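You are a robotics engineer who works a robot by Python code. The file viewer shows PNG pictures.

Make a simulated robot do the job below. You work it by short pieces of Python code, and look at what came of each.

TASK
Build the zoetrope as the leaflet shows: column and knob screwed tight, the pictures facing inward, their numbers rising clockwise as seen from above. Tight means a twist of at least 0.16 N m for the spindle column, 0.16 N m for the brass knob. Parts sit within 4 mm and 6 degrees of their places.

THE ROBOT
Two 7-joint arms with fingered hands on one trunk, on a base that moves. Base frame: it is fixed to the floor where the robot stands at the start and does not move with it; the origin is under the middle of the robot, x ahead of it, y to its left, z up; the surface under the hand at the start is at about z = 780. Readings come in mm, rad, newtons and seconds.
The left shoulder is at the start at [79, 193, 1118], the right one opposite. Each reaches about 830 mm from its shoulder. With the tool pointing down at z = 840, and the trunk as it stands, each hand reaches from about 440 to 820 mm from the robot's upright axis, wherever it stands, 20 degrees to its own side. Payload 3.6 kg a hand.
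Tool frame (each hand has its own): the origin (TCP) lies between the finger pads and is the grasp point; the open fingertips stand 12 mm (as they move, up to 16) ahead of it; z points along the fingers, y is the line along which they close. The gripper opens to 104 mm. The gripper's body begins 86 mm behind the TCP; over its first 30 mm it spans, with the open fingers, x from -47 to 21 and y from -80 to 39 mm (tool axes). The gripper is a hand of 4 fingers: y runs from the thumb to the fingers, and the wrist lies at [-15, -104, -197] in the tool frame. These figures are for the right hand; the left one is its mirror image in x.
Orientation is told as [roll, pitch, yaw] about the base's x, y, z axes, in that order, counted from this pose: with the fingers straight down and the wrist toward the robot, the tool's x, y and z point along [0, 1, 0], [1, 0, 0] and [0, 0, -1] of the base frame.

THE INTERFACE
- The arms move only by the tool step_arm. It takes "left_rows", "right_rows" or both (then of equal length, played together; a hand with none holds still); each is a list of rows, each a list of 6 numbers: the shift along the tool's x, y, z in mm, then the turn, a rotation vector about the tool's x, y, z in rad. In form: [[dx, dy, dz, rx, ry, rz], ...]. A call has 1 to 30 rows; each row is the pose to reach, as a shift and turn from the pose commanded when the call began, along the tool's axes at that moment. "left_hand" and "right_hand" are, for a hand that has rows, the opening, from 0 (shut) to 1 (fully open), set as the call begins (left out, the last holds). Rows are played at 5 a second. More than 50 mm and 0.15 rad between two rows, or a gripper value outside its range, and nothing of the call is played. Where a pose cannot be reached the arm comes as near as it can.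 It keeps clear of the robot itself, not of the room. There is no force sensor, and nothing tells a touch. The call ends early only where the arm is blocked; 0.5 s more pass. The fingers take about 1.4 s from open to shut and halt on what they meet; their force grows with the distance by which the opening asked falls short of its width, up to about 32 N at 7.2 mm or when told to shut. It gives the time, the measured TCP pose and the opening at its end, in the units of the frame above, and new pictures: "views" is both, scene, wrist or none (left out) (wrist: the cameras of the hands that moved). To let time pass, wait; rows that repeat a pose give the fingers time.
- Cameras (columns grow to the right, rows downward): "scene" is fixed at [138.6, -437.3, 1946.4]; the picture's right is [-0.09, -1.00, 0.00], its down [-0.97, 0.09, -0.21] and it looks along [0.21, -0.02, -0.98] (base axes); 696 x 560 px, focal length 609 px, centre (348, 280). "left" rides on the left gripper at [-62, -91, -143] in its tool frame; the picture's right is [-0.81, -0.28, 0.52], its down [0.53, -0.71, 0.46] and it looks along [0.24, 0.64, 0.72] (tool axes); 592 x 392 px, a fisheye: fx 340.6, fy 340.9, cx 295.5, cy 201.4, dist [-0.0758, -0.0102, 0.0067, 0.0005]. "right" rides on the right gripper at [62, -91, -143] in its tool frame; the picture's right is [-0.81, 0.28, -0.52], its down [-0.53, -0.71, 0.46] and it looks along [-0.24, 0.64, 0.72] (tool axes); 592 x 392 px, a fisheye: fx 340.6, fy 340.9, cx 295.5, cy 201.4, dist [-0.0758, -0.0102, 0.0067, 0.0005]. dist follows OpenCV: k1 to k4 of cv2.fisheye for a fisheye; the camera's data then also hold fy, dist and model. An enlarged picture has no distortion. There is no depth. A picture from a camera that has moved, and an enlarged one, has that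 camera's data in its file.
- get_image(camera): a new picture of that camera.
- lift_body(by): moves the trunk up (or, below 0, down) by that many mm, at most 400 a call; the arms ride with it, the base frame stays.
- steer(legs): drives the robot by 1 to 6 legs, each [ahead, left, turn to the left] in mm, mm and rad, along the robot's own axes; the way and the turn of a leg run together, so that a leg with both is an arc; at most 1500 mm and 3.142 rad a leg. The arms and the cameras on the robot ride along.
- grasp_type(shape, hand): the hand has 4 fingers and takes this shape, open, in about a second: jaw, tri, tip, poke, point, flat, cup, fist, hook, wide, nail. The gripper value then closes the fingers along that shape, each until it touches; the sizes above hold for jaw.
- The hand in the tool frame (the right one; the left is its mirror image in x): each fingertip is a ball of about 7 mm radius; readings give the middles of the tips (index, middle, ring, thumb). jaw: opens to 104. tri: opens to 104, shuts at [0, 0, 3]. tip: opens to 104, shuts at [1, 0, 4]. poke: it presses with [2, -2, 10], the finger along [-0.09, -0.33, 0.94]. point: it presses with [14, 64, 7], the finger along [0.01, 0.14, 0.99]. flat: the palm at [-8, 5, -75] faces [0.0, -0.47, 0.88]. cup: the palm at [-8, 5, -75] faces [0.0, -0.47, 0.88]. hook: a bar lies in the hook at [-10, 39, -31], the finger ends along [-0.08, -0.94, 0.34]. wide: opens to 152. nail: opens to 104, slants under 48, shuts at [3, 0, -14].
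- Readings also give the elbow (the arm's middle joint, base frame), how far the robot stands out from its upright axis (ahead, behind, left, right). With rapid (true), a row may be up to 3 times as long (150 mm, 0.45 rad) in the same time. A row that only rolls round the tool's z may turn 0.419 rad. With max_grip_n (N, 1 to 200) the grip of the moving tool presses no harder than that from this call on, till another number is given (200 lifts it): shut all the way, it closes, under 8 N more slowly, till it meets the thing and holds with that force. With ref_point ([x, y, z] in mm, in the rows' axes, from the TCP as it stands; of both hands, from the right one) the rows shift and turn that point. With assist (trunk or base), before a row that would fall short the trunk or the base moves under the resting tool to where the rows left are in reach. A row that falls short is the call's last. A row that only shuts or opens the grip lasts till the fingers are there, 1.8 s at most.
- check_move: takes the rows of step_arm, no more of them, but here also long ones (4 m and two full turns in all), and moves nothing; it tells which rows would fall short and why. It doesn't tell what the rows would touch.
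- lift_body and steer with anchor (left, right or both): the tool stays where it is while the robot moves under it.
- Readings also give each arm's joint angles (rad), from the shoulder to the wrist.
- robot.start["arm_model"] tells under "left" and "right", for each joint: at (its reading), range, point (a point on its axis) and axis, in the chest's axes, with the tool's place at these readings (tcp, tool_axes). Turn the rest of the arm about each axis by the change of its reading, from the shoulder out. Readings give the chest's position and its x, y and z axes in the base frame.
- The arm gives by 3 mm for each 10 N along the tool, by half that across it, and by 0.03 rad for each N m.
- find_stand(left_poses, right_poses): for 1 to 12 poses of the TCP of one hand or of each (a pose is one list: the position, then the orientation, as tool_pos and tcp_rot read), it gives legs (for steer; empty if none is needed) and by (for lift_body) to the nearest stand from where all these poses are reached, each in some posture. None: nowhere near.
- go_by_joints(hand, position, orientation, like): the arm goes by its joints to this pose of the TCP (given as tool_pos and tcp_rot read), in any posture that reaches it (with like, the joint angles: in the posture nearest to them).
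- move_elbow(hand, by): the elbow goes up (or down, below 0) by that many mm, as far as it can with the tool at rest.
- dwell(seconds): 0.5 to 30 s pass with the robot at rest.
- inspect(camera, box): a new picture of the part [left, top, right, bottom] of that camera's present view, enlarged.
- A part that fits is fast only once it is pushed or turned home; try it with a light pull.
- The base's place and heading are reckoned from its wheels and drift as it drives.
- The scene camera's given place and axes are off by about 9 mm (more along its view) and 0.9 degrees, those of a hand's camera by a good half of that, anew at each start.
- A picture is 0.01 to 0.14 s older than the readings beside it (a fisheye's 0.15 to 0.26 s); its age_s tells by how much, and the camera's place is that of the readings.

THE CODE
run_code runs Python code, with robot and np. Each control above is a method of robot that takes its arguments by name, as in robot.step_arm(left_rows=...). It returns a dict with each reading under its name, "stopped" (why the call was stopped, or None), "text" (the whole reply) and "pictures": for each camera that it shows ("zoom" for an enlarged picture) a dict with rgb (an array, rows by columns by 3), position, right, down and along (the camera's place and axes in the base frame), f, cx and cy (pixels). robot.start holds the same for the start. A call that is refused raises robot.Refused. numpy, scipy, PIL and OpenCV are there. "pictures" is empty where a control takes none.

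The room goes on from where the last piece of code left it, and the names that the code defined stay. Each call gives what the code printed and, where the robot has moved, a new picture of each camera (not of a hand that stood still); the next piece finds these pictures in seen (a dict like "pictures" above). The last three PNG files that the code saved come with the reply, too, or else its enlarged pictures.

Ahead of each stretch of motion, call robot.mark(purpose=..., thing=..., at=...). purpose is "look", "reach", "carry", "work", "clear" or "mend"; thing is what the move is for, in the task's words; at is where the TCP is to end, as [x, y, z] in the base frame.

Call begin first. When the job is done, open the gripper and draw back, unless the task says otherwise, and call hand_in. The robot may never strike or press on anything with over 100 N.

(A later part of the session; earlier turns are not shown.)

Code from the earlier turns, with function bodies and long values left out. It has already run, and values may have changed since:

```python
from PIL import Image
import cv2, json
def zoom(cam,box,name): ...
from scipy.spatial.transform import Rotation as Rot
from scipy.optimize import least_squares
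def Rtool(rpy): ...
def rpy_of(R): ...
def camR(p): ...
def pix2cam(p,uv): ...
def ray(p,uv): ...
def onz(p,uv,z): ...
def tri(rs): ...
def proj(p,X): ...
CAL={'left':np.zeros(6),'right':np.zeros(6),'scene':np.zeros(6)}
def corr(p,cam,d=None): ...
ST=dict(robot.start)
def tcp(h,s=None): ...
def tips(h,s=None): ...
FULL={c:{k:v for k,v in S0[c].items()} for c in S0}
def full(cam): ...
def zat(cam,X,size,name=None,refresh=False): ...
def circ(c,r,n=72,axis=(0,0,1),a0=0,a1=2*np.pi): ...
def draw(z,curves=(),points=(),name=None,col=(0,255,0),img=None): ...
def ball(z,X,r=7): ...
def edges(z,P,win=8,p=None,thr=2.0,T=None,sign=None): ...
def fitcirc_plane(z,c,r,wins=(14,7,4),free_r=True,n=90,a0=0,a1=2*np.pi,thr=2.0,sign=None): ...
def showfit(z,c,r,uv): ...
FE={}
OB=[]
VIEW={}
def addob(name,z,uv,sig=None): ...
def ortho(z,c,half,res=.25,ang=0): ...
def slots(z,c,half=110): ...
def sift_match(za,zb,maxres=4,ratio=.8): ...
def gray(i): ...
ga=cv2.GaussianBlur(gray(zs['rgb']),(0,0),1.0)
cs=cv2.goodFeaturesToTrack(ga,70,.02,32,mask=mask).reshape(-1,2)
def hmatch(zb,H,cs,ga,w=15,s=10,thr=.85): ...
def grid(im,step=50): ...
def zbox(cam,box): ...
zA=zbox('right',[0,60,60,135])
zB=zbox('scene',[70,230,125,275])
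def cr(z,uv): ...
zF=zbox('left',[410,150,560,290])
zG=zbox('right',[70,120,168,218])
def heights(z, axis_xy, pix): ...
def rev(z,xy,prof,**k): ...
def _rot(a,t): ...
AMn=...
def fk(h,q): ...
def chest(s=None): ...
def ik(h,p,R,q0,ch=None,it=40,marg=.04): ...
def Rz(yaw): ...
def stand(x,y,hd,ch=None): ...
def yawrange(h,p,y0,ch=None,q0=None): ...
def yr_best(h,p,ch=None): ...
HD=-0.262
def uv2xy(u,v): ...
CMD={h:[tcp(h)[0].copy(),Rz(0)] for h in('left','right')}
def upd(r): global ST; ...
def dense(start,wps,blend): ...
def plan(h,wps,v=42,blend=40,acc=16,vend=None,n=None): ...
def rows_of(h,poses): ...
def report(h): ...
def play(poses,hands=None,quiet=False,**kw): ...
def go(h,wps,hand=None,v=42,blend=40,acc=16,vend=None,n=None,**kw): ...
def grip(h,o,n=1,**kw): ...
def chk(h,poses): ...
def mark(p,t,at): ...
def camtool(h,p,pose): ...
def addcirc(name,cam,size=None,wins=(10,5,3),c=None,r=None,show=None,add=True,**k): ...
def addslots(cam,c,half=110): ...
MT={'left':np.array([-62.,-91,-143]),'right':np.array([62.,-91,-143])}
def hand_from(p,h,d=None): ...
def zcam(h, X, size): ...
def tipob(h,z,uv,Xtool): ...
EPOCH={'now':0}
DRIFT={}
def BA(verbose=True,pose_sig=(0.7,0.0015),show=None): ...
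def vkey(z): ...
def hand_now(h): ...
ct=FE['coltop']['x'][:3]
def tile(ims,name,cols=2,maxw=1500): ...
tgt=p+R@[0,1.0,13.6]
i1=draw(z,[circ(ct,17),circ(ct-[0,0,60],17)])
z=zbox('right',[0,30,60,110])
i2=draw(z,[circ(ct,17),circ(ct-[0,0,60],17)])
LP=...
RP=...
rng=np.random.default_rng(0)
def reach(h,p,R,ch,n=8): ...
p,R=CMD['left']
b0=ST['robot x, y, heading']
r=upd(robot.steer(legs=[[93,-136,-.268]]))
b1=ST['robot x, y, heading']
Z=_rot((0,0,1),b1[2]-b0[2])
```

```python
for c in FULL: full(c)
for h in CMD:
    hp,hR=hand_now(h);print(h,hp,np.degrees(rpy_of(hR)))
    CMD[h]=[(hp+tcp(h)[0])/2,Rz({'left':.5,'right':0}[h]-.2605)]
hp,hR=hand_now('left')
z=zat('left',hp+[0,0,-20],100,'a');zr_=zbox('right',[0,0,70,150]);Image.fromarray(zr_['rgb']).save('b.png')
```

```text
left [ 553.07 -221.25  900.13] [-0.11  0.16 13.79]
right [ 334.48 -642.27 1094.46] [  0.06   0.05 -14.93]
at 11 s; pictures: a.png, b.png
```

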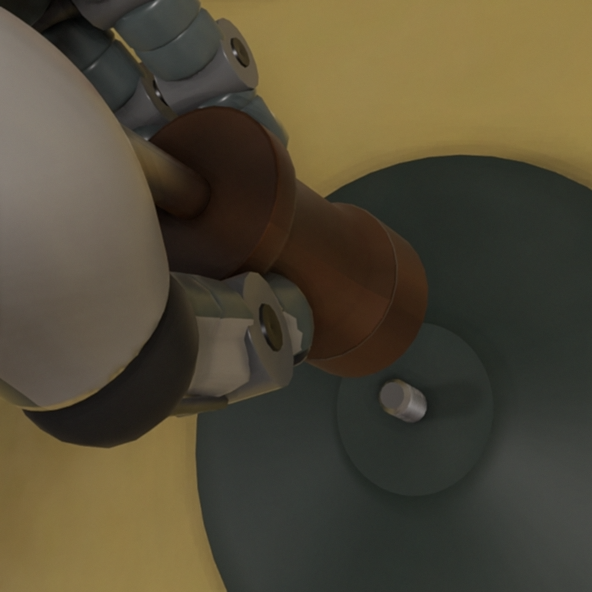

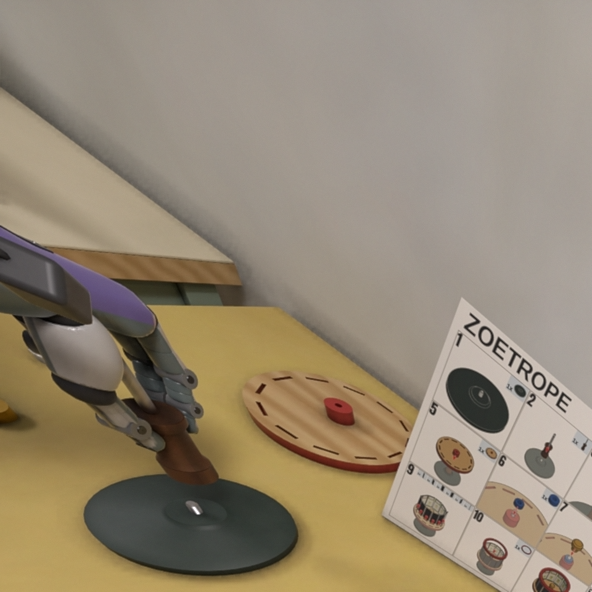

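```python
def addleaf(cam,s=14):
    names=[n for n in FE if n.startswith('lf')];X=np.array([FE[n]['x'] for n in names]);p=corr(FULL[cam],cam)
    c=(X-p['position'])@camR(p);uv=proj(p,X);H_,W_=p['rgb'].shape[:2]
    ok=(c[:,2]/np.linalg.norm(c,axis=1)>.5)&(uv[:,0]>8)&(uv[:,0]<W_-8)&(uv[:,1]>8)&(uv[:,1]<H_-8)
    if ok.sum()<4: print('leaflet not seen');return
    lo=np.maximum(uv[ok].min(0)-12,0);hi=np.minimum(uv[ok].max(0)+12,[W_,H_]);z=zbox(cam,[int(lo[0]),int(lo[1]),int(hi[0]),int(hi[1])])
    ids=np.array([int(n[2:]) for n in names]);fr=c[:,2]/np.linalg.norm(c,axis=1)>.3
    H,_=cv2.findHomography(cs[ids[fr]].astype(int).astype(np.float32),proj(corr(z,cam),X[fr]).astype(np.float32))
    for it in range(2):
        o=hmatch(z,H,cs,ga,s=s if it==0 else 4,thr=.8 if it==0 else .9);ii=[i for i in o if 'lf%d'%i in FE]
        if len(ii)<6: print('few leaflet matches',len(ii));return
        H,inl=cv2.findHomography(cs[ii].astype(int).astype(np.float32),np.float32([o[i] for i in ii]),cv2.RANSAC,1.5)
    ii=[i for i,k in zip(ii,inl.ravel()) if k]
    if len(ii)>20: ii=[ii[int(k)] for k in np.linspace(0,len(ii)-1,20)]
    for i in ii: addob('lf%d'%i,z,[o[i]])
    print('leaflet',cam,len(ii))
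addleaf('right');addleaf('left')
dc=np.mean([FE['slot%d'%k]['x'] for k in range(12)],0)
addslots('left',dc);addslots('right',dc)
ims=[]
addcirc('hub','left',show=ims,wins=(25,8,3));addcirc('hub','right',show=ims,wins=(25,8,3));addcirc('ringo','right',size=230,show=ims,wins=(10,5,3),n=150)
addcirc('brass','left',show=ims,wins=(25,8,3),add=False)
zS=zat('left',(544,-214,808),60);ims.append(zS['rgb'])
tile(ims,'a',3)
```

```text
leaflet right 20
leaflet left 20
slots 12
slots 3
hub left [ 808.57 -203.88  813.84] 15.93 87 d [-1.1   2.33  0.  ]
hub right [ 810.6  -204.81  813.84] 16.03 88 d [0.93 1.39 0.  ]
ringo right [ 441.05 -462.6   794.38] 95.01 150 d [ 0.53 -0.69  0.  ]
brass left [585.98 -32.43 788.16] 14.02 88 d [-0.83  2.75  0.  ]
tile scale 0.8446
at 11 s; pictures: a.png
```

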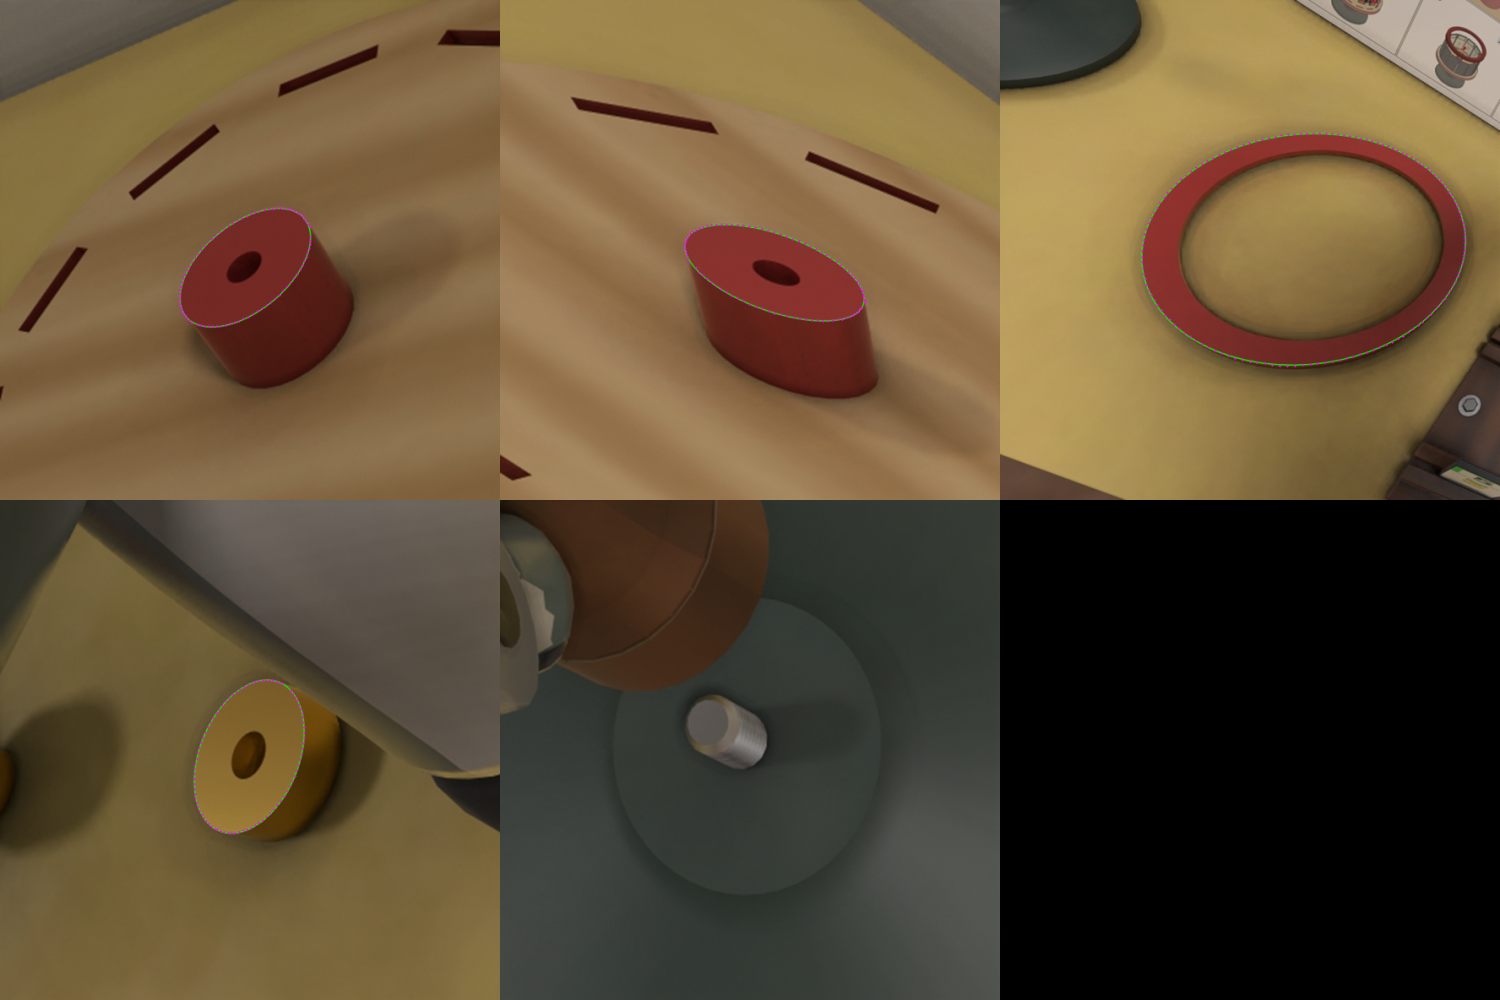

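```python
OB[:]=[o for o in OB if o['name']!='ringo']
addcirc('brass','left',wins=(25,8,3))
addob('stud',zF,[(202.5,257)]);addob('stud',zG,[(343,260)]);addob('stud',zS,[(246.3,260.5)]);FE['stud']=dict(t='p',x=np.array([544.,-214,813]))
addcirc('boss','left',c=(544,-213,803),r=20,size=60,wins=(15,6,3),thr=.4)
BA()
stud=FE['stud']['x'];print(FE['slot0']['x'])
def Rtilt(az,tilt,roll=0):
    # tool y (horizontal part) toward azimuth az, fingers leaning that way by tilt
    a=np.array([np.sin(az),-np.cos(az),0]);return Rot.from_rotvec(a*tilt).as_matrix()@Rz(az+roll)
for az in(.8,1.1,1.4):
    R=Rtilt(az,np.radians(35));tip=stud[:2]-58*np.array([np.cos(az),np.sin(az)]);P=np.r_[tip,800]-R@[2,-2,10]
    print(az,R[:,2],'wrist',P+R@[-15,-104,-197],'cam',P+R@MT['right'])
    chk('right',plan('right',[(P+[-20,-60,80],R),(P,R)]))
```

```text
brass left [585.98 -32.43 788.16] 14.02 88 d [-0.82  2.75  0.  ]
boss left [ 543.95 -212.76  803.  ] 19.98 72 d [-0.05  0.24  0.  ]
left [-1.87 -0.67 -5.72] [ 4.66 -0.83 -4.78] sd [0.66 0.56 1.69] [1.96 2.25 2.46]
right [ 0.38 -2.07  0.32] [  1.2   -2.33 -11.14] sd [0.86 0.78 1.78] [2.65 2.2  2.22]
scene [-5.7  -5.56  1.94] [ -4.4  -17.04  -7.08] sd [2.39 2.63 2.4 ] [2.29 1.86 2.97]
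drift 0 [-0.78  1.5  -0.04  0.  ]
cost 48.9 bad []
blue [ 381.59 -208.45  786.79   11.03] [1.08 1.2  2.14 0.07]
boss [ 544.63 -212.79  800.27   20.26] [2460.28 3331.48 9071.96  739.22]
brass [585.42 -34.21 789.27  13.99] [1.49 1.61 2.02 0.06]
coltop [477.55  47.96 838.16  17.13] [1.49 1.87 2.21 0.13]
hub [ 808.54 -204.88  815.41   15.99] [1.97 1.49 2.03 0.07]
stud [ 544.06 -213.75  814.43] [1.34 1.15 2.05]
white [692.41  -4.86 787.44  17.  ] [1.76 1.8  2.06 0.07]
[ 889.65 -181.6   795.62]
0.8 [ 0.4   0.41 -0.82] wrist [ 374.92 -412.31  911.06] cam [ 348.68 -328.81  874.28]
every row is in reach
right fingertips at the last pose, as now bent (base frame): [[531.0, -219.0, 840.0], [545.0, -230.0, 840.0], [555.0, -243.0, 843.0], [469.0, -292.0, 774.0]]
1.1 [ 0.26  0.51 -0.82] wrist [ 441.15 -453.43  911.06] cam [ 391.41 -381.41  874.28]
every row is in reach
right fingertips at the last pose, as now bent (base frame): [[534.0, -222.0, 840.0], [550.0, -229.0, 840.0], [564.0, -238.0, 843.0], [495.0, -311.0, 774.0]]
1.4 [ 0.1   0.57 -0.82] wrist [ 516.58 -473.14  911.06] cam [ 447.77 -419.03  874.28]
every row is in reach
right fingertips at the last pose, as now bent (base frame): [[537.0, -224.0, 840.0], [554.0, -226.0, 840.0], [570.0, -231.0, 843.0], [527.0, -320.0, 774.0]]
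at 11 s; pictures: scene, 135_zoom.png, 136_zoom.png
```

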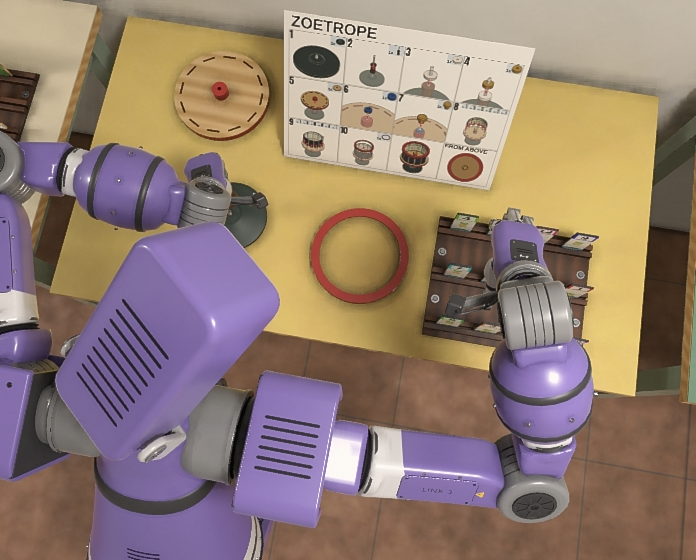

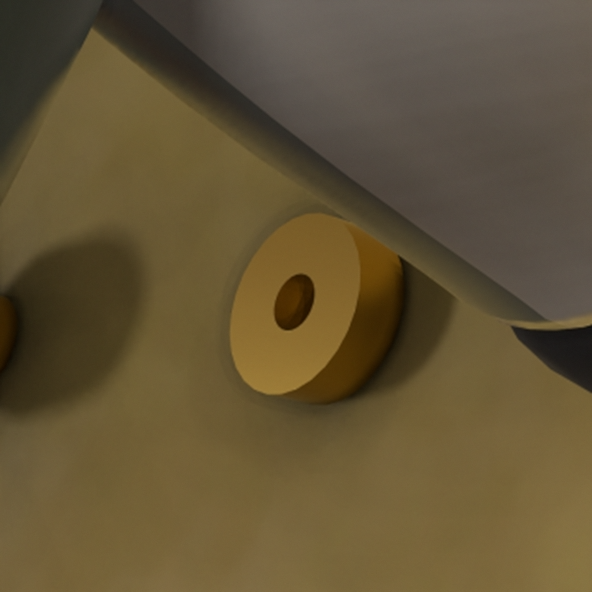

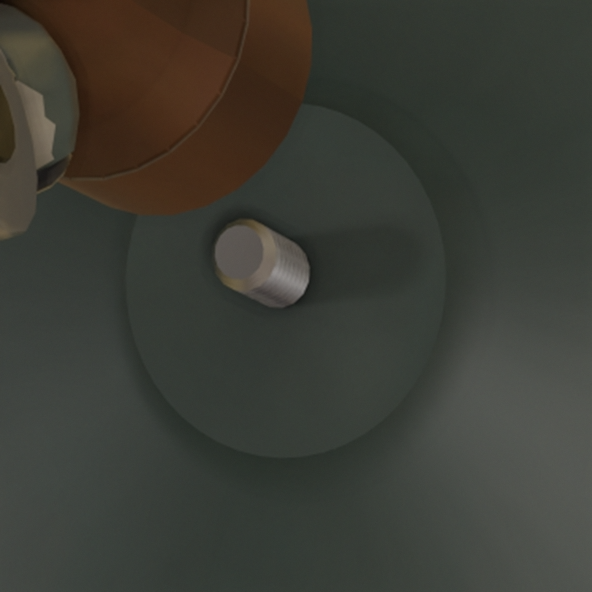

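```python
del FE['boss'];OB[:]=[o for o in OB if o['name']!='boss']
AZ=1.1;RH=Rtilt(AZ,np.radians(30));tipxy=stud[:2]-58*np.array([np.cos(AZ),np.sin(AZ)]);PH=np.r_[tipxy,792.5]-RH@[2,-2,10]
mark('reach','base',PH)
upd(robot.grasp_type(shape='poke',hand='right'));print(ST['right_fingertips'])
w=[(PH+[-25,-70,110],RH),(PH+[0,0,10],RH)]
go('right',w,blend=90)
print(ST['right_fingertips'],ST['right_elbow'],ST['chest position']);report('left')
```

```text
[[1.0, 6.4, 5.2], [-9.6, -4.3, -42.8], [-25.1, -7.7, -50.1], [10.7, 1.4, -38.6]]
  | right joints allow a turn about the tool's z of: [2.443, -2.618]
right t 15.9 pos [ 517.9 -268.9  813.5] rpy [  0.3 -30.   63. ] meas-cmd [-0.16  0.36  1.34] mrad [2.3 3.7 2.5] w 0.1
[[2.6, -0.3, 3.1], [-8.9, -4.0, -46.7], [-24.8, -7.0, -56.3], [5.8, -2.7, -40.7]] [177.4, -534.3, 874.9] [137.1, -160.0, 1126.3]
left t 15.9 pos [ 552.3 -221.   899.4] rpy [-0.1  0.1 13.8] meas-cmd [-0.34  0.02 -0.37] mrad [-1.4  1.7  0.5] w 22.0
at 16 s; pictures: scene, right
```

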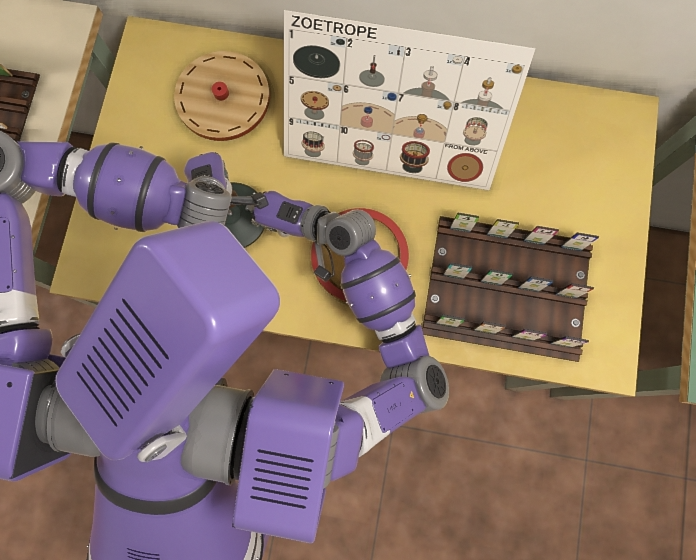

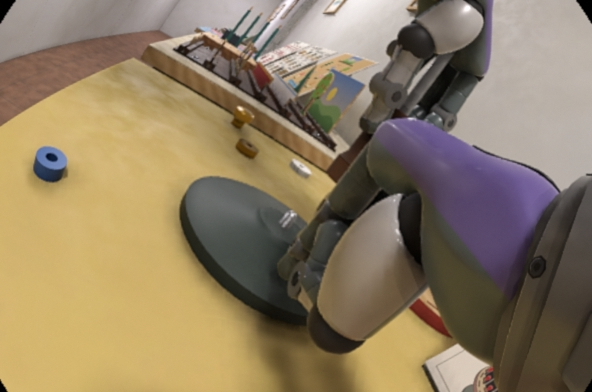

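```python
for c in FULL: full(c)
ims=[]
addcirc('blue','right',show=ims,wins=(20,8,3),add=False);addcirc('white','right',show=ims,wins=(12,5,3),add=False);addcirc('brass','right',show=ims,wins=(12,5,3),add=False)
zS2=zat('right',stud,60);ims.append(zS2['rgb'])
tile(ims,'a',2)
zR=zat('right',stud+[0,0,60],190,'b')
```

```text
blue right [ 381.74 -207.85  786.79] 10.24 16 d [0.15 0.6  0.  ]
white right [693.11   0.67 787.44] 17.19 90 d [0.7  5.53 0.  ]
brass right [585.63 -28.21 789.27] 14.25 66 d [0.21 6.   0.  ]
at 16 s; pictures: a.png, b.png
```

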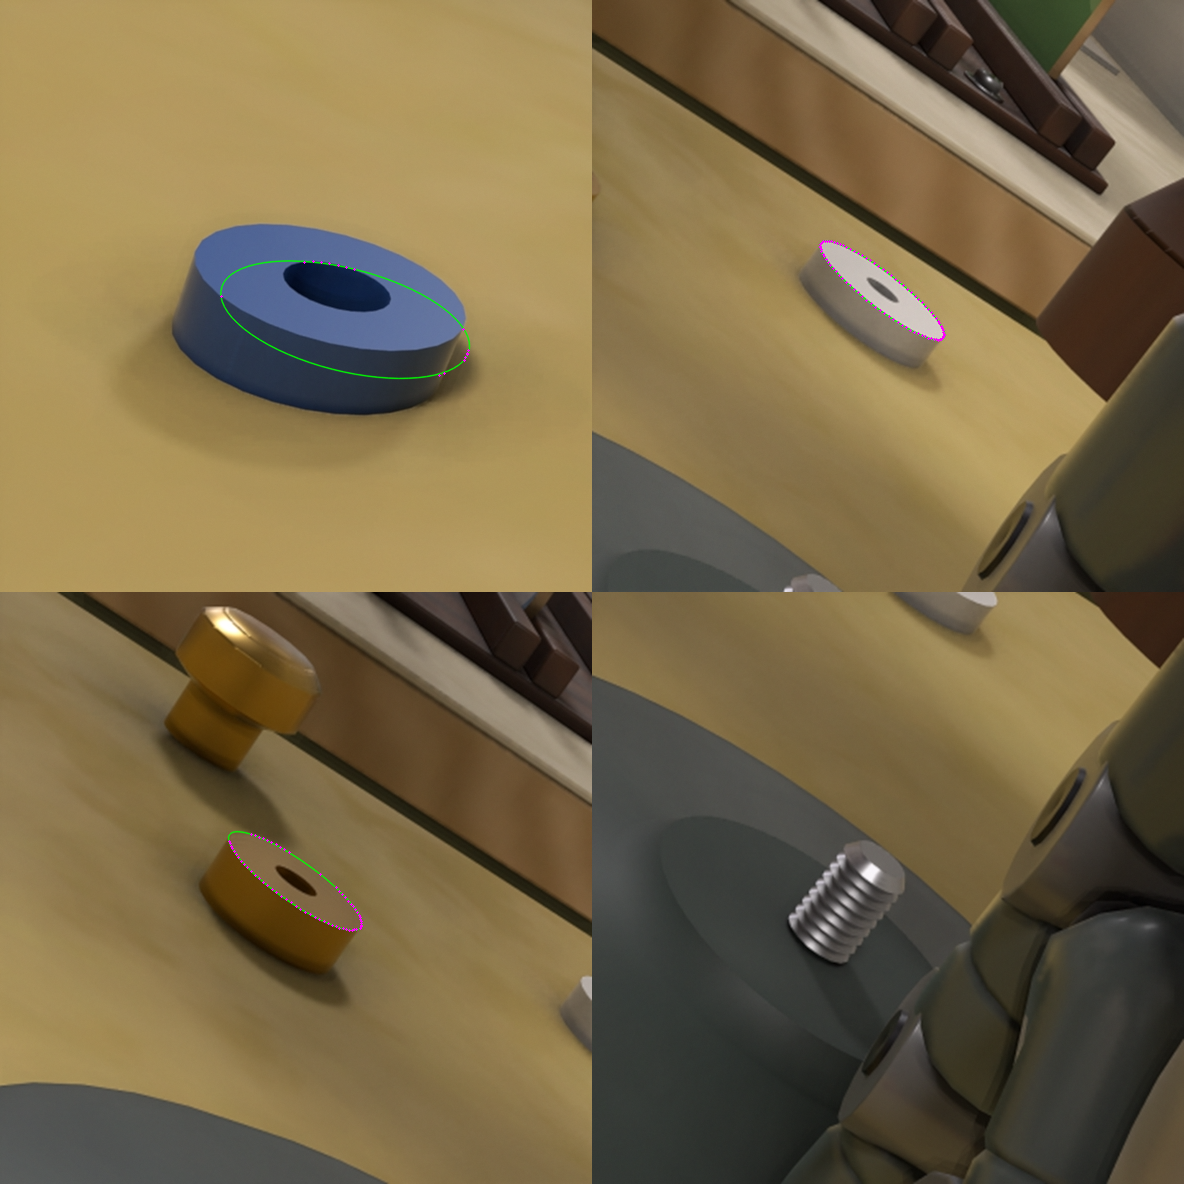

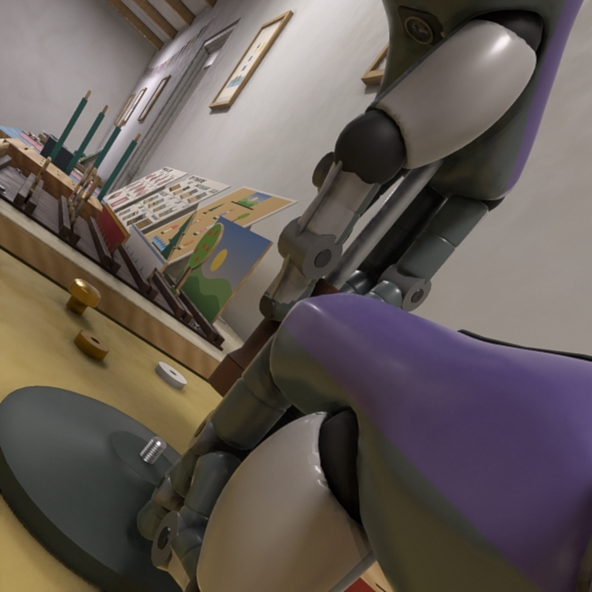

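```python
def addcirc_at(name,z,uv,wins=(6,4,3),show=None,add=True,r=None,zz=None,**k):
    r=r or FE[name]['x'][3];zz=zz or FE[name]['x'][2]
    c=onz(corr(z,z['cam']),uv,zz);c2,r2,e=fitcirc_plane(z,c,r,wins=wins,**k);print(name,c2,round(r2,2),len(e))
    if add: addob(name,z,e)
    if show is not None: show.append(showfit(z,c2,r2,e))
    return c2,r2,e
ims=[]
for n,uv in(('blue',(334,287)),('white',(291,290)),('brass',(296,289))):
    z=zat('right',FE[n]['x'][:3],FE[n]['x'][3]*3.4);addcirc_at(n,z,uv,show=ims,wins=(8,4,3) if n=='blue' else (3,3))
addob('stud',zS2,[(285,265)])
BA()
def corrv(z):
    v=VIEW[vkey(z)];return corr(z,z['cam'],CAL[z['cam']]+v.get('d',0))
zL=zat('left',hand_now('left')[0]+[0,0,-25],80)
ims.append(zL['rgb']);tile(ims,'a')
zR=zat('right',hand_now('left')[0]+[0,0,-15],110,'b')
```

```text
blue [ 379.36 -202.41  786.79] 11.26 90
white [693.11   0.67 787.44] 17.19 90
brass [585.66 -28.19 789.27] 14.27 65
left [-2.17 -0.31 -8.  ] [ 4.81  0.04 -4.32] sd [0.51 0.53 1.12] [1.61 1.82 2.04]
right [ 0.67 -1.48 -1.87] [  1.18  -1.83 -11.31] sd [0.66 0.72 1.02] [2.24 1.56 1.75]
scene [-6.56 -4.26  0.86] [ -4.73 -16.34  -6.31] sd [1.82 2.45 1.9 ] [2.12 1.54 2.18]
drift 0 [-1.02  1.83 -0.05 -0.16]
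cost 60.0 bad []
blue [ 379.54 -208.6   789.34   11.02] [0.75 0.85 1.17 0.05]
brass [583.41 -34.67 791.06  13.98] [1.03 1.16 1.2  0.05]
coltop [475.71  47.51 839.96  17.11] [1.11 1.37 1.7  0.12]
hub [ 806.06 -205.33  817.27   15.97] [1.34 1.19 1.28 0.07]
stud [ 541.71 -214.02  816.68] [0.89 0.85 1.1 ]
white [690.31  -5.44 789.18  16.98] [1.24 1.32 1.26 0.06]
at 16 s; pictures: a.png, b.png
```

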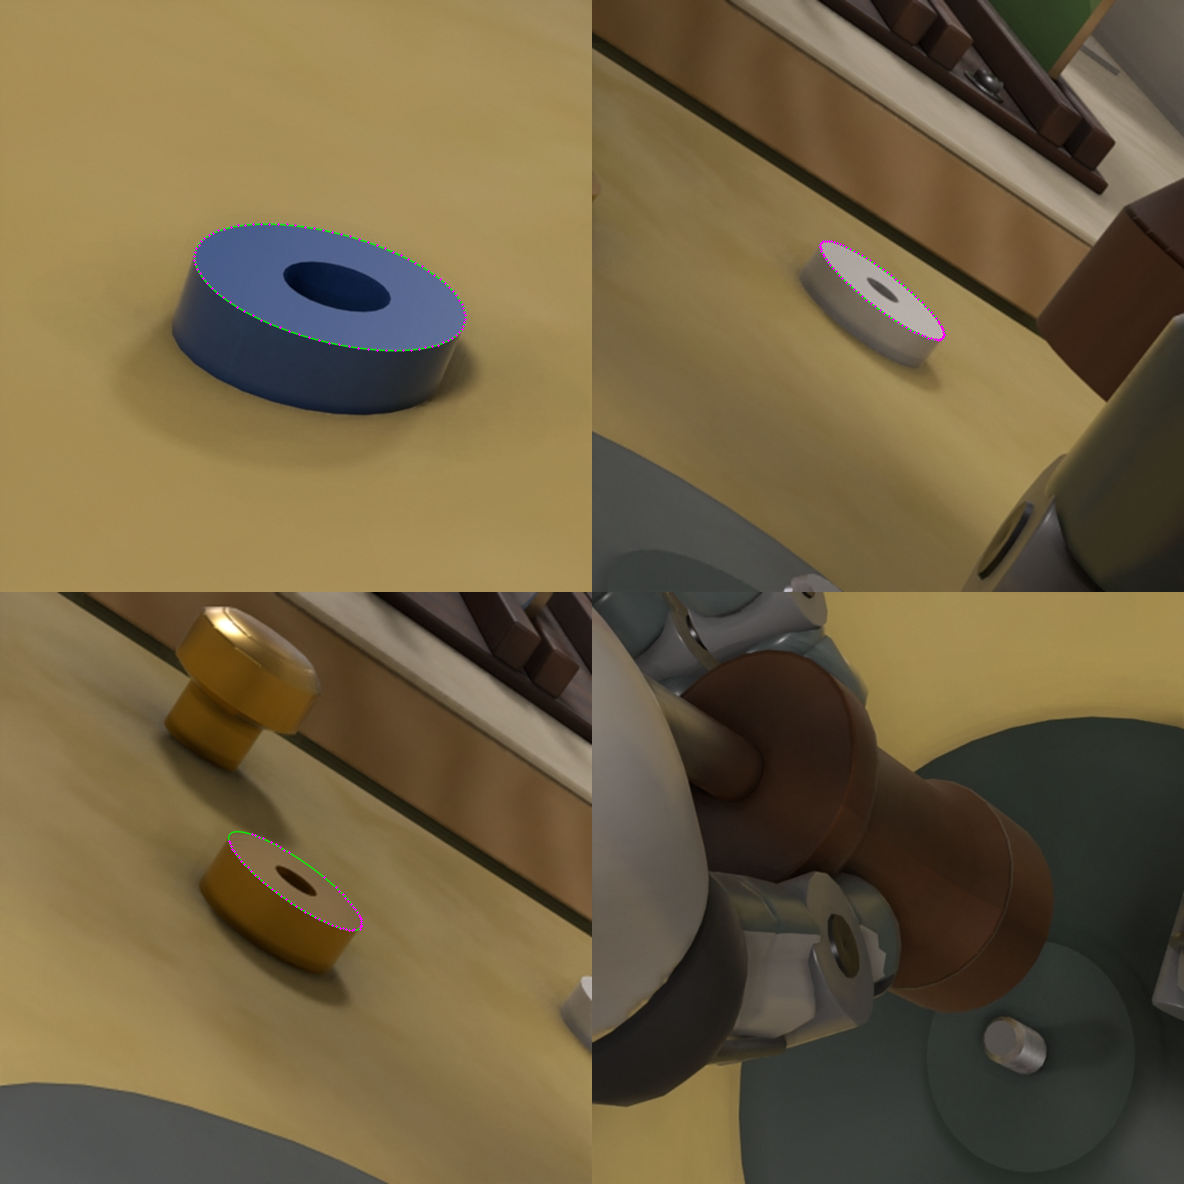

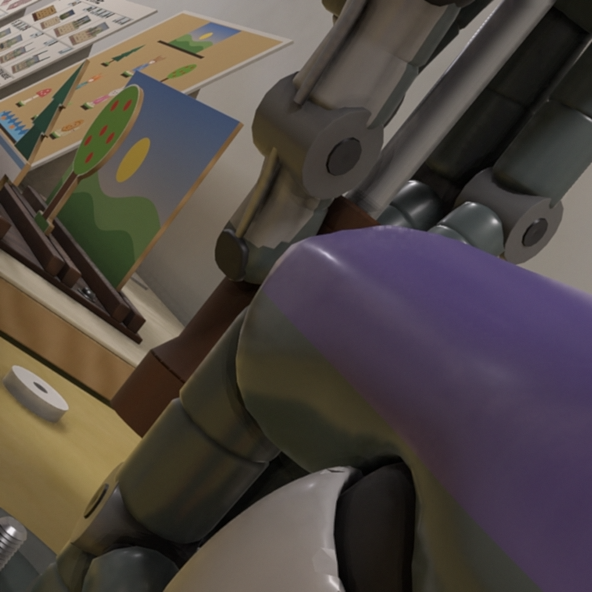

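```python
def axisR(a,b): return Rot.from_rotvec([a,b,0]).as_matrix()
def prim_res(p,uv,C,R,pr):
    """angular-free residual in px of image points against a primitive ('c',r,h) or ('s',r)"""
    o,d=ray(p,uv);d=np.atleast_2d(d);a=R[:,2]
    if pr[0]=='s':
        n=np.cross(d,a);n/=np.linalg.norm(n,axis=1)[:,None]
        return (np.abs(n@(C-o))-pr[1])/np.linalg.norm(C-o)*p['f']
    q=proj(p,circ(C+a*pr[2],pr[1],361,a));uv=np.atleast_2d(uv)
    j=np.argmin(((q[None,:-1]-uv[:,None])**2).sum(2),1);t=q[(j+1)%360]-q[(j-1)%360];t/=np.linalg.norm(t,axis=1)[:,None]
    e=uv-q[j];return e[:,0]*t[:,1]-e[:,1]*t[:,0]
def prim_curve(p,C,R,pr,uv=None,n=40,hr=None):
    a=R[:,2]
    if pr[0]=='c':
        Q=circ(C+a*pr[2],pr[1],361,a)
        if uv is None: return Q
        q=proj(p,Q);j=np.argmin(((q[None,:-1]-np.array(uv,float)[:,None])**2).sum(2),1);j=np.round(np.unwrap(j,period=360)).astype(int)
        return Q[np.round(np.linspace(j.min(),j.max(),min(n,j.max()-j.min()+1))).astype(int)%360]
    o=p['position'];w=C-o;w=w-a*(w@a);D=np.linalg.norm(w);w/=D;s=np.cross(a,w);sn=pr[1]/D;best=None
    for sg in(1,-1):
        Q=C+pr[1]*(sg*s*np.sqrt(1-sn*sn)-w*sn)+np.outer(np.linspace(-90,100,761),a);q=proj(p,Q)
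        d2=((q[None]-np.array(uv,float)[:,None])**2).sum(2);j=d2.argmin(1);c=d2.min(1).sum()
        if best is None or c<best[0]: best=(c,Q[np.linspace(j.min(),j.max(),n//2).astype(int)])
    return best[1]
def fitrev(items,x0,sig,name=None,refine=True,win=3):
    """items: (z,primfunc(x),clicks); x=[X,Y,Z,ax,ay,dims...]"""
    x0=np.array(x0,float);sig=np.array(sig,float);PP={id(z):corrv(z) for z,_,_ in items}
    def solve(pts,x,w):
        f=lambda x:np.concatenate([prim_res(PP[id(z)],uv,x[:3],axisR(*x[3:5]),pf(x))*w(uv) for (z,pf,_),uv in zip(items,pts) if len(uv)]+[(x-x0)/sig])
        return least_squares(f,x,loss='soft_l1',x_scale=np.minimum(sig,1),diff_step=None)
    pts=[np.array(c,float) for _,_,c in items];s=solve(pts,x0,lambda uv:1/1.5)
    if refine:
        for it in range(2):
            x=s.x;pts=[edges(z,prim_curve(PP[id(z)],x[:3],axisR(*x[3:5]),pf(x),c),win,p=PP[id(z)],thr=.8)[0] for z,pf,c in items]
            s=solve(pts,x,lambda uv:np.sqrt(min(1,5/len(uv)))/.7)
    x=s.x;sd=np.sqrt(np.diag(np.linalg.inv(s.jac.T@s.jac)))
    if name:
        ims={}
        for (z,pf,c),uv in zip(items,pts):
            im=ims.setdefault(id(z),np.ascontiguousarray(z['rgb'].copy()));p=PP[id(z)]
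            q=proj(p,prim_curve(p,x[:3],axisR(*x[3:5]),pf(x),None if pf(x)[0]=='c' else c));cv2.polylines(im,[np.int32(np.round(q*16))],False,(0,255,0),1,cv2.LINE_AA,4)
            for u in uv: cv2.circle(im,(int(round(u[0])),int(round(u[1]))),1,(255,0,255),-1)
        tile(list(ims.values()),name)
    return x,sd
hp,hR=hand_now('left')
items=[(zL,lambda x:('c',x[5],-.4),[(96,96),(128,73),(188,59),(228,72)]),
(zL,lambda x:('c',x[5],-x[6]),[(284,173),(273,228),(246,273)]),
(zL,lambda x:('c',x[5],-x[7]),[(358,188),(408,228),(421,276),(398,350),(358,386),(303,396)]),
(zL,lambda x:('c',x[5],-x[8]),[(453,263),(461,313),(438,376),(398,410),(358,420)]),
(zL,lambda x:('s',4),[(72,96),(150,141)]),(zL,lambda x:('s',4),[(100,182),(128,203)]),
(zL,lambda x:('c',4,0),[(168,160),(170,178),(158,201)]),
(zR,lambda x:('s',4),[(400,135),(495,10)]),(zR,lambda x:('s',4),[(385,205),(540,30)]),
(zR,lambda x:('s',x[9]),[(190,322),(220,284)]),(zR,lambda x:('s',x[5]),[(115,399),(145,355)]),(zR,lambda x:('c',x[5],-x[8]),[(118,411),(138,433)])]
x,sd=fitrev(items,np.r_[hp+[0,0,5],0,0,17,6,50,60,13],[20,20,20,.1,.1,.15,3,4,.5,2],'a')
print(x,sd,np.degrees(x[3:5]),np.degrees(sd[3:5]))
COLX=x;cR=axisR(*x[3:5]);foot=x[:3]-cR[:,2]*x[8];print('foot',foot,'in tool',hR.T@(x[:3]-hp),hR.T@(foot-hp),'hand',hp,CMD['left'][0])
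```

```text
[ 554.91 -221.1   912.85   -0.01    0.01   16.47    6.9    48.27   63.61   12.47] [0.23 0.23 0.38 0.   0.   0.07 0.18 0.32 0.43 0.08] [-0.74  0.54] [0.23 0.22]
foot [ 554.31 -221.92  849.24] in tool [ -0.07   1.72 -12.72] [-0.6   1.11 50.88] hand [ 553.19 -221.47  900.13] [ 552.64 -221.02  899.77]
at 16 s; pictures: a.png
```

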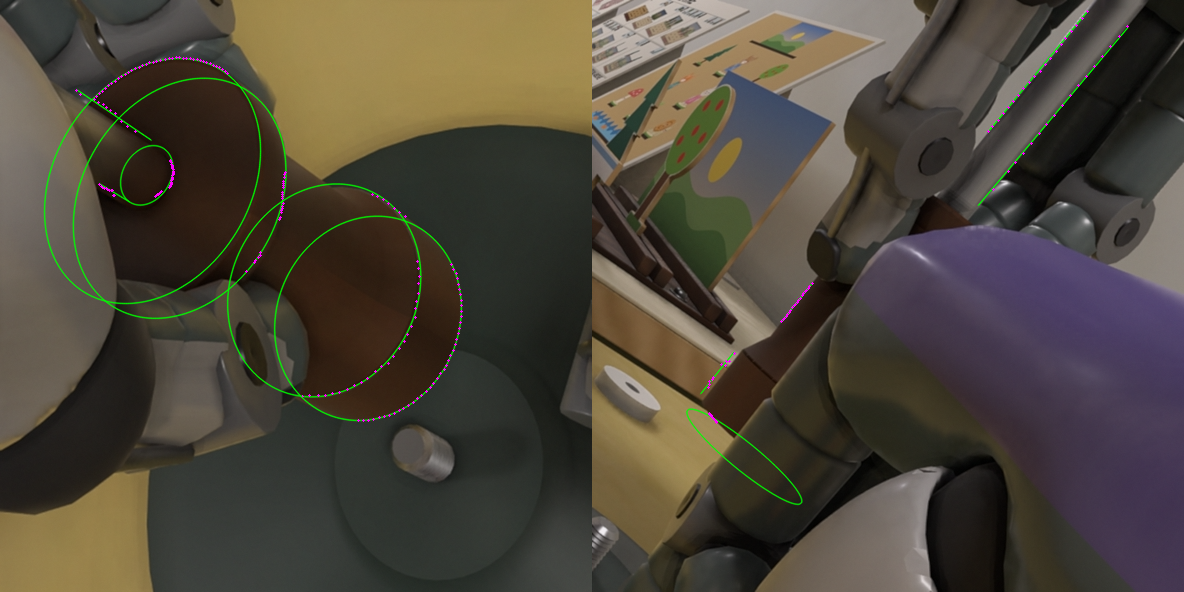

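```python
def corrv(z):
    v=VIEW[vkey(z)];q=corr(z,z['cam'],CAL[z['cam']]+v.get('d',0));e=v.get('ep',0)
    if z['cam']!='scene' and e in DRIFT:
        t=DRIFT[e];Z=_rot((0,0,1),t[3]);q['position']=Z@(q['position']-[546,-214,0])+[546,-214,0]+t[:3]
        for k in('right','down','along'): q[k]=Z@q[k]
    return q
it2=[(zB,lambda x:('c',x[5],0),[(150,255),(141,290),(160,345),(200,378)]),
(zB,lambda x:('c',x[5],-x[6]),[(255,394),(300,385),(350,352),(375,305)]),
(zB,lambda x:('c',x[9],-x[7]),[(325,440),(370,448),(430,425),(470,370),(477,340)]),
(zB,lambda x:('c',x[9],-x[8]),[(370,462),(410,469),(470,445),(505,395),(511,350)]),
(zA,lambda x:('c',x[5],0),[(80,230),(125,245),(147,268)]),
(zA,lambda x:('c',x[5],-x[6]),[(50,304),(100,313),(145,302)]),
(zA,lambda x:('c',x[9],-x[7]),[(80,368),(110,384),(150,388),(190,377)]),
(zA,lambda x:('c',x[9],-x[8]),[(110,404),(160,415),(200,406),(213,390)])]
x2,sd2=fitrev(it2,np.r_[FE['coltop']['x'][:3],0,0,17,6,50,60,17],[20,20,20,1e-4,1e-4,2,3,4,5,2],'a',win=2.5);print(x2,sd2)
```

```text
[475.57  47.27 840.73   0.     0.    16.95   6.37  45.22  59.87  16.05] [0.09 0.11 0.3  0.   0.   0.08 0.33 0.33 0.34 0.11]
at 16 s; pictures: a.png
```

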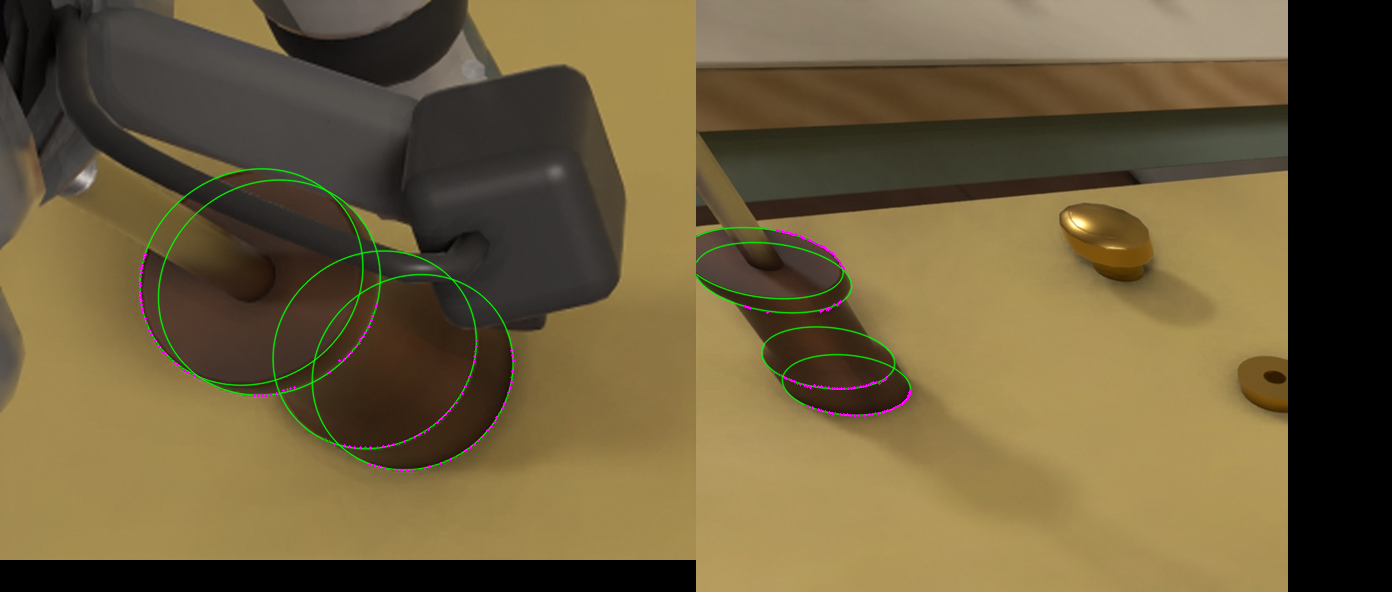

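```python
items=[(zL,lambda x:('c',16.93,-.4),[(96,96),(128,73),(188,59),(228,72)]),
(zL,lambda x:('c',16.93,-x[5]),[(284,173),(273,228),(246,273)]),
(zL,lambda x:('c',15.95,-x[6]),[(358,188),(408,228),(421,276),(398,350),(358,386),(303,396)]),
(zL,lambda x:('c',15.95,-60),[(453,263),(461,313),(438,376),(398,410),(358,420)]),
(zL,lambda x:('s',4),[(72,96),(150,141)]),(zL,lambda x:('s',4),[(100,182),(128,203)]),
(zL,lambda x:('c',4,0),[(168,160),(170,178),(158,201)]),
(zR,lambda x:('s',4),[(400,135),(495,10)]),(zR,lambda x:('s',4),[(385,205),(540,30)]),
(zR,lambda x:('s',x[7]),[(190,322),(220,284)]),(zR,lambda x:('s',15.95),[(115,399),(145,355)]),(zR,lambda x:('c',15.95,-60),[(118,411),(138,433)])]
for its in(items[:7],items):
    x,sd=fitrev(its,np.r_[hp+[0,0,10],0,0,6.2,45.5,12.5],[20,20,20,.1,.1,.4,.5,1],'a')
    print(x,sd,np.degrees(x[3:5]),np.degrees(sd[3:5]))
    cR=axisR(*x[3:5]);foot=x[:3]-cR[:,2]*60;print('foot',foot,'in tool',hR.T@(x[:3]-hp),hR.T@(foot-hp))
COLX=x;print(stud,FE['stud']['x'])
```

```text
[ 552.95 -222.3   915.     -0.04    0.02    5.48   45.52   12.5 ] [0.18 0.18 0.3  0.   0.   0.15 0.16 1.  ] [-2.08  0.93] [0.12 0.11]
foot [ 551.98 -224.48  855.05] in tool [ -0.78  -0.48 -14.87] [-2.54 -1.78 45.09]
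[ 554.18 -221.69  913.56   -0.04    0.03    5.75   45.71   12.33] [0.21 0.2  0.34 0.   0.   0.16 0.16 0.08] [-2.12  1.86] [0.12 0.12]
foot [ 552.23 -223.91  853.63] in tool [ -0.47   0.87 -13.43] [-2.05 -1.39 46.51]
[ 544.06 -213.75  814.43] [ 541.71 -214.02  816.68]
at 16 s; pictures: a.png
```

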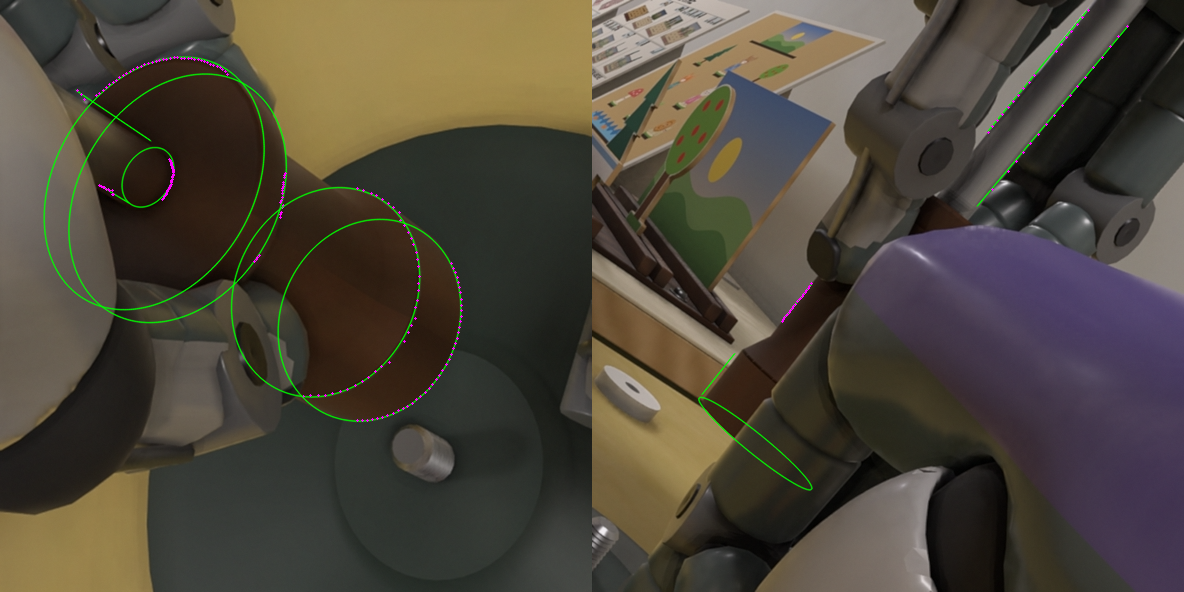

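```python
stud=FE['stud']['x'].copy()
hpr,hRr=hand_now('right');tipc=hpr+hRr@[2.3,-1,3.3];print('ball',tipc,np.linalg.norm(tipc[:2]-stud[:2]))
foot=np.array([552.1,-224.2,854.4]);cR=axisR(np.radians(-2.1),np.radians(1.45))
def moved(h,pivot,dR,newpivot):
    p,R=CMD[h];hp_,_=hand_now(h)
    return (p+ (np.array(newpivot)+dR@(hp_-pivot))-hp_, dR@R)
tl=moved('left',foot,cR.T,stud+[0,0,3.5])
pr=(CMD['right'][0]+[0,0,-(tipc[2]-6.5-794.5)-4],CMD['right'][1]);print(pr[0],tl[0])
mark('carry','spindle column',tl[0])
pl=plan('left',[(tl[0]+[0,0,14],tl[1]),tl],v=12,acc=8,blend=12)
play({'left':pl,'right':plan('right',[pr],v=4,acc=4)})
print(ST['right_fingertips'],ST['left_fingertips'])
for c in FULL: full(c)
zL=zat('left',stud+[0,0,28],85);zR=zat('right',stud+[0,0,25],85);zR2=zat('right',stud+[0,0,85],85)
tile([zL['rgb'],zR['rgb'],zR2['rgb']],'a')
```

```text
ball [ 515.08 -267.74  811.21] 59.95885139899486
[ 518.06 -269.26  797.95] [ 541.09 -212.52  865.63]
  | left joints allow a turn about the tool's z of: [1.571, -0.873] / right joints allow a turn about the tool's z of: [1.745, -2.443]
left t 17.4 pos [ 540.8 -213.   865.5] rpy [ 1.4 -1.5 13.7] meas-cmd [-0.29 -0.48 -0.13] mrad [-6.   5.  -0.1] w 22.0
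right t 17.4 pos [ 518.4 -268.3  804.3] rpy [  0.1 -30.5  63. ] meas-cmd [0.34 0.96 6.35] mrad [ 8.3 -2.3  0. ] w 0.1
[[1.7, 0.9, 2.7], [-8.9, -4.0, -46.7], [-24.8, -7.0, -56.3], [5.8, -2.7, -40.7]] [[-7.6, 16.3, 2.8], [10.2, 15.1, 2.5], [25.1, -3.9, -65.9], [-0.7, -18.2, 1.6]]
at 17 s; pictures: scene, right, left, a.png
```

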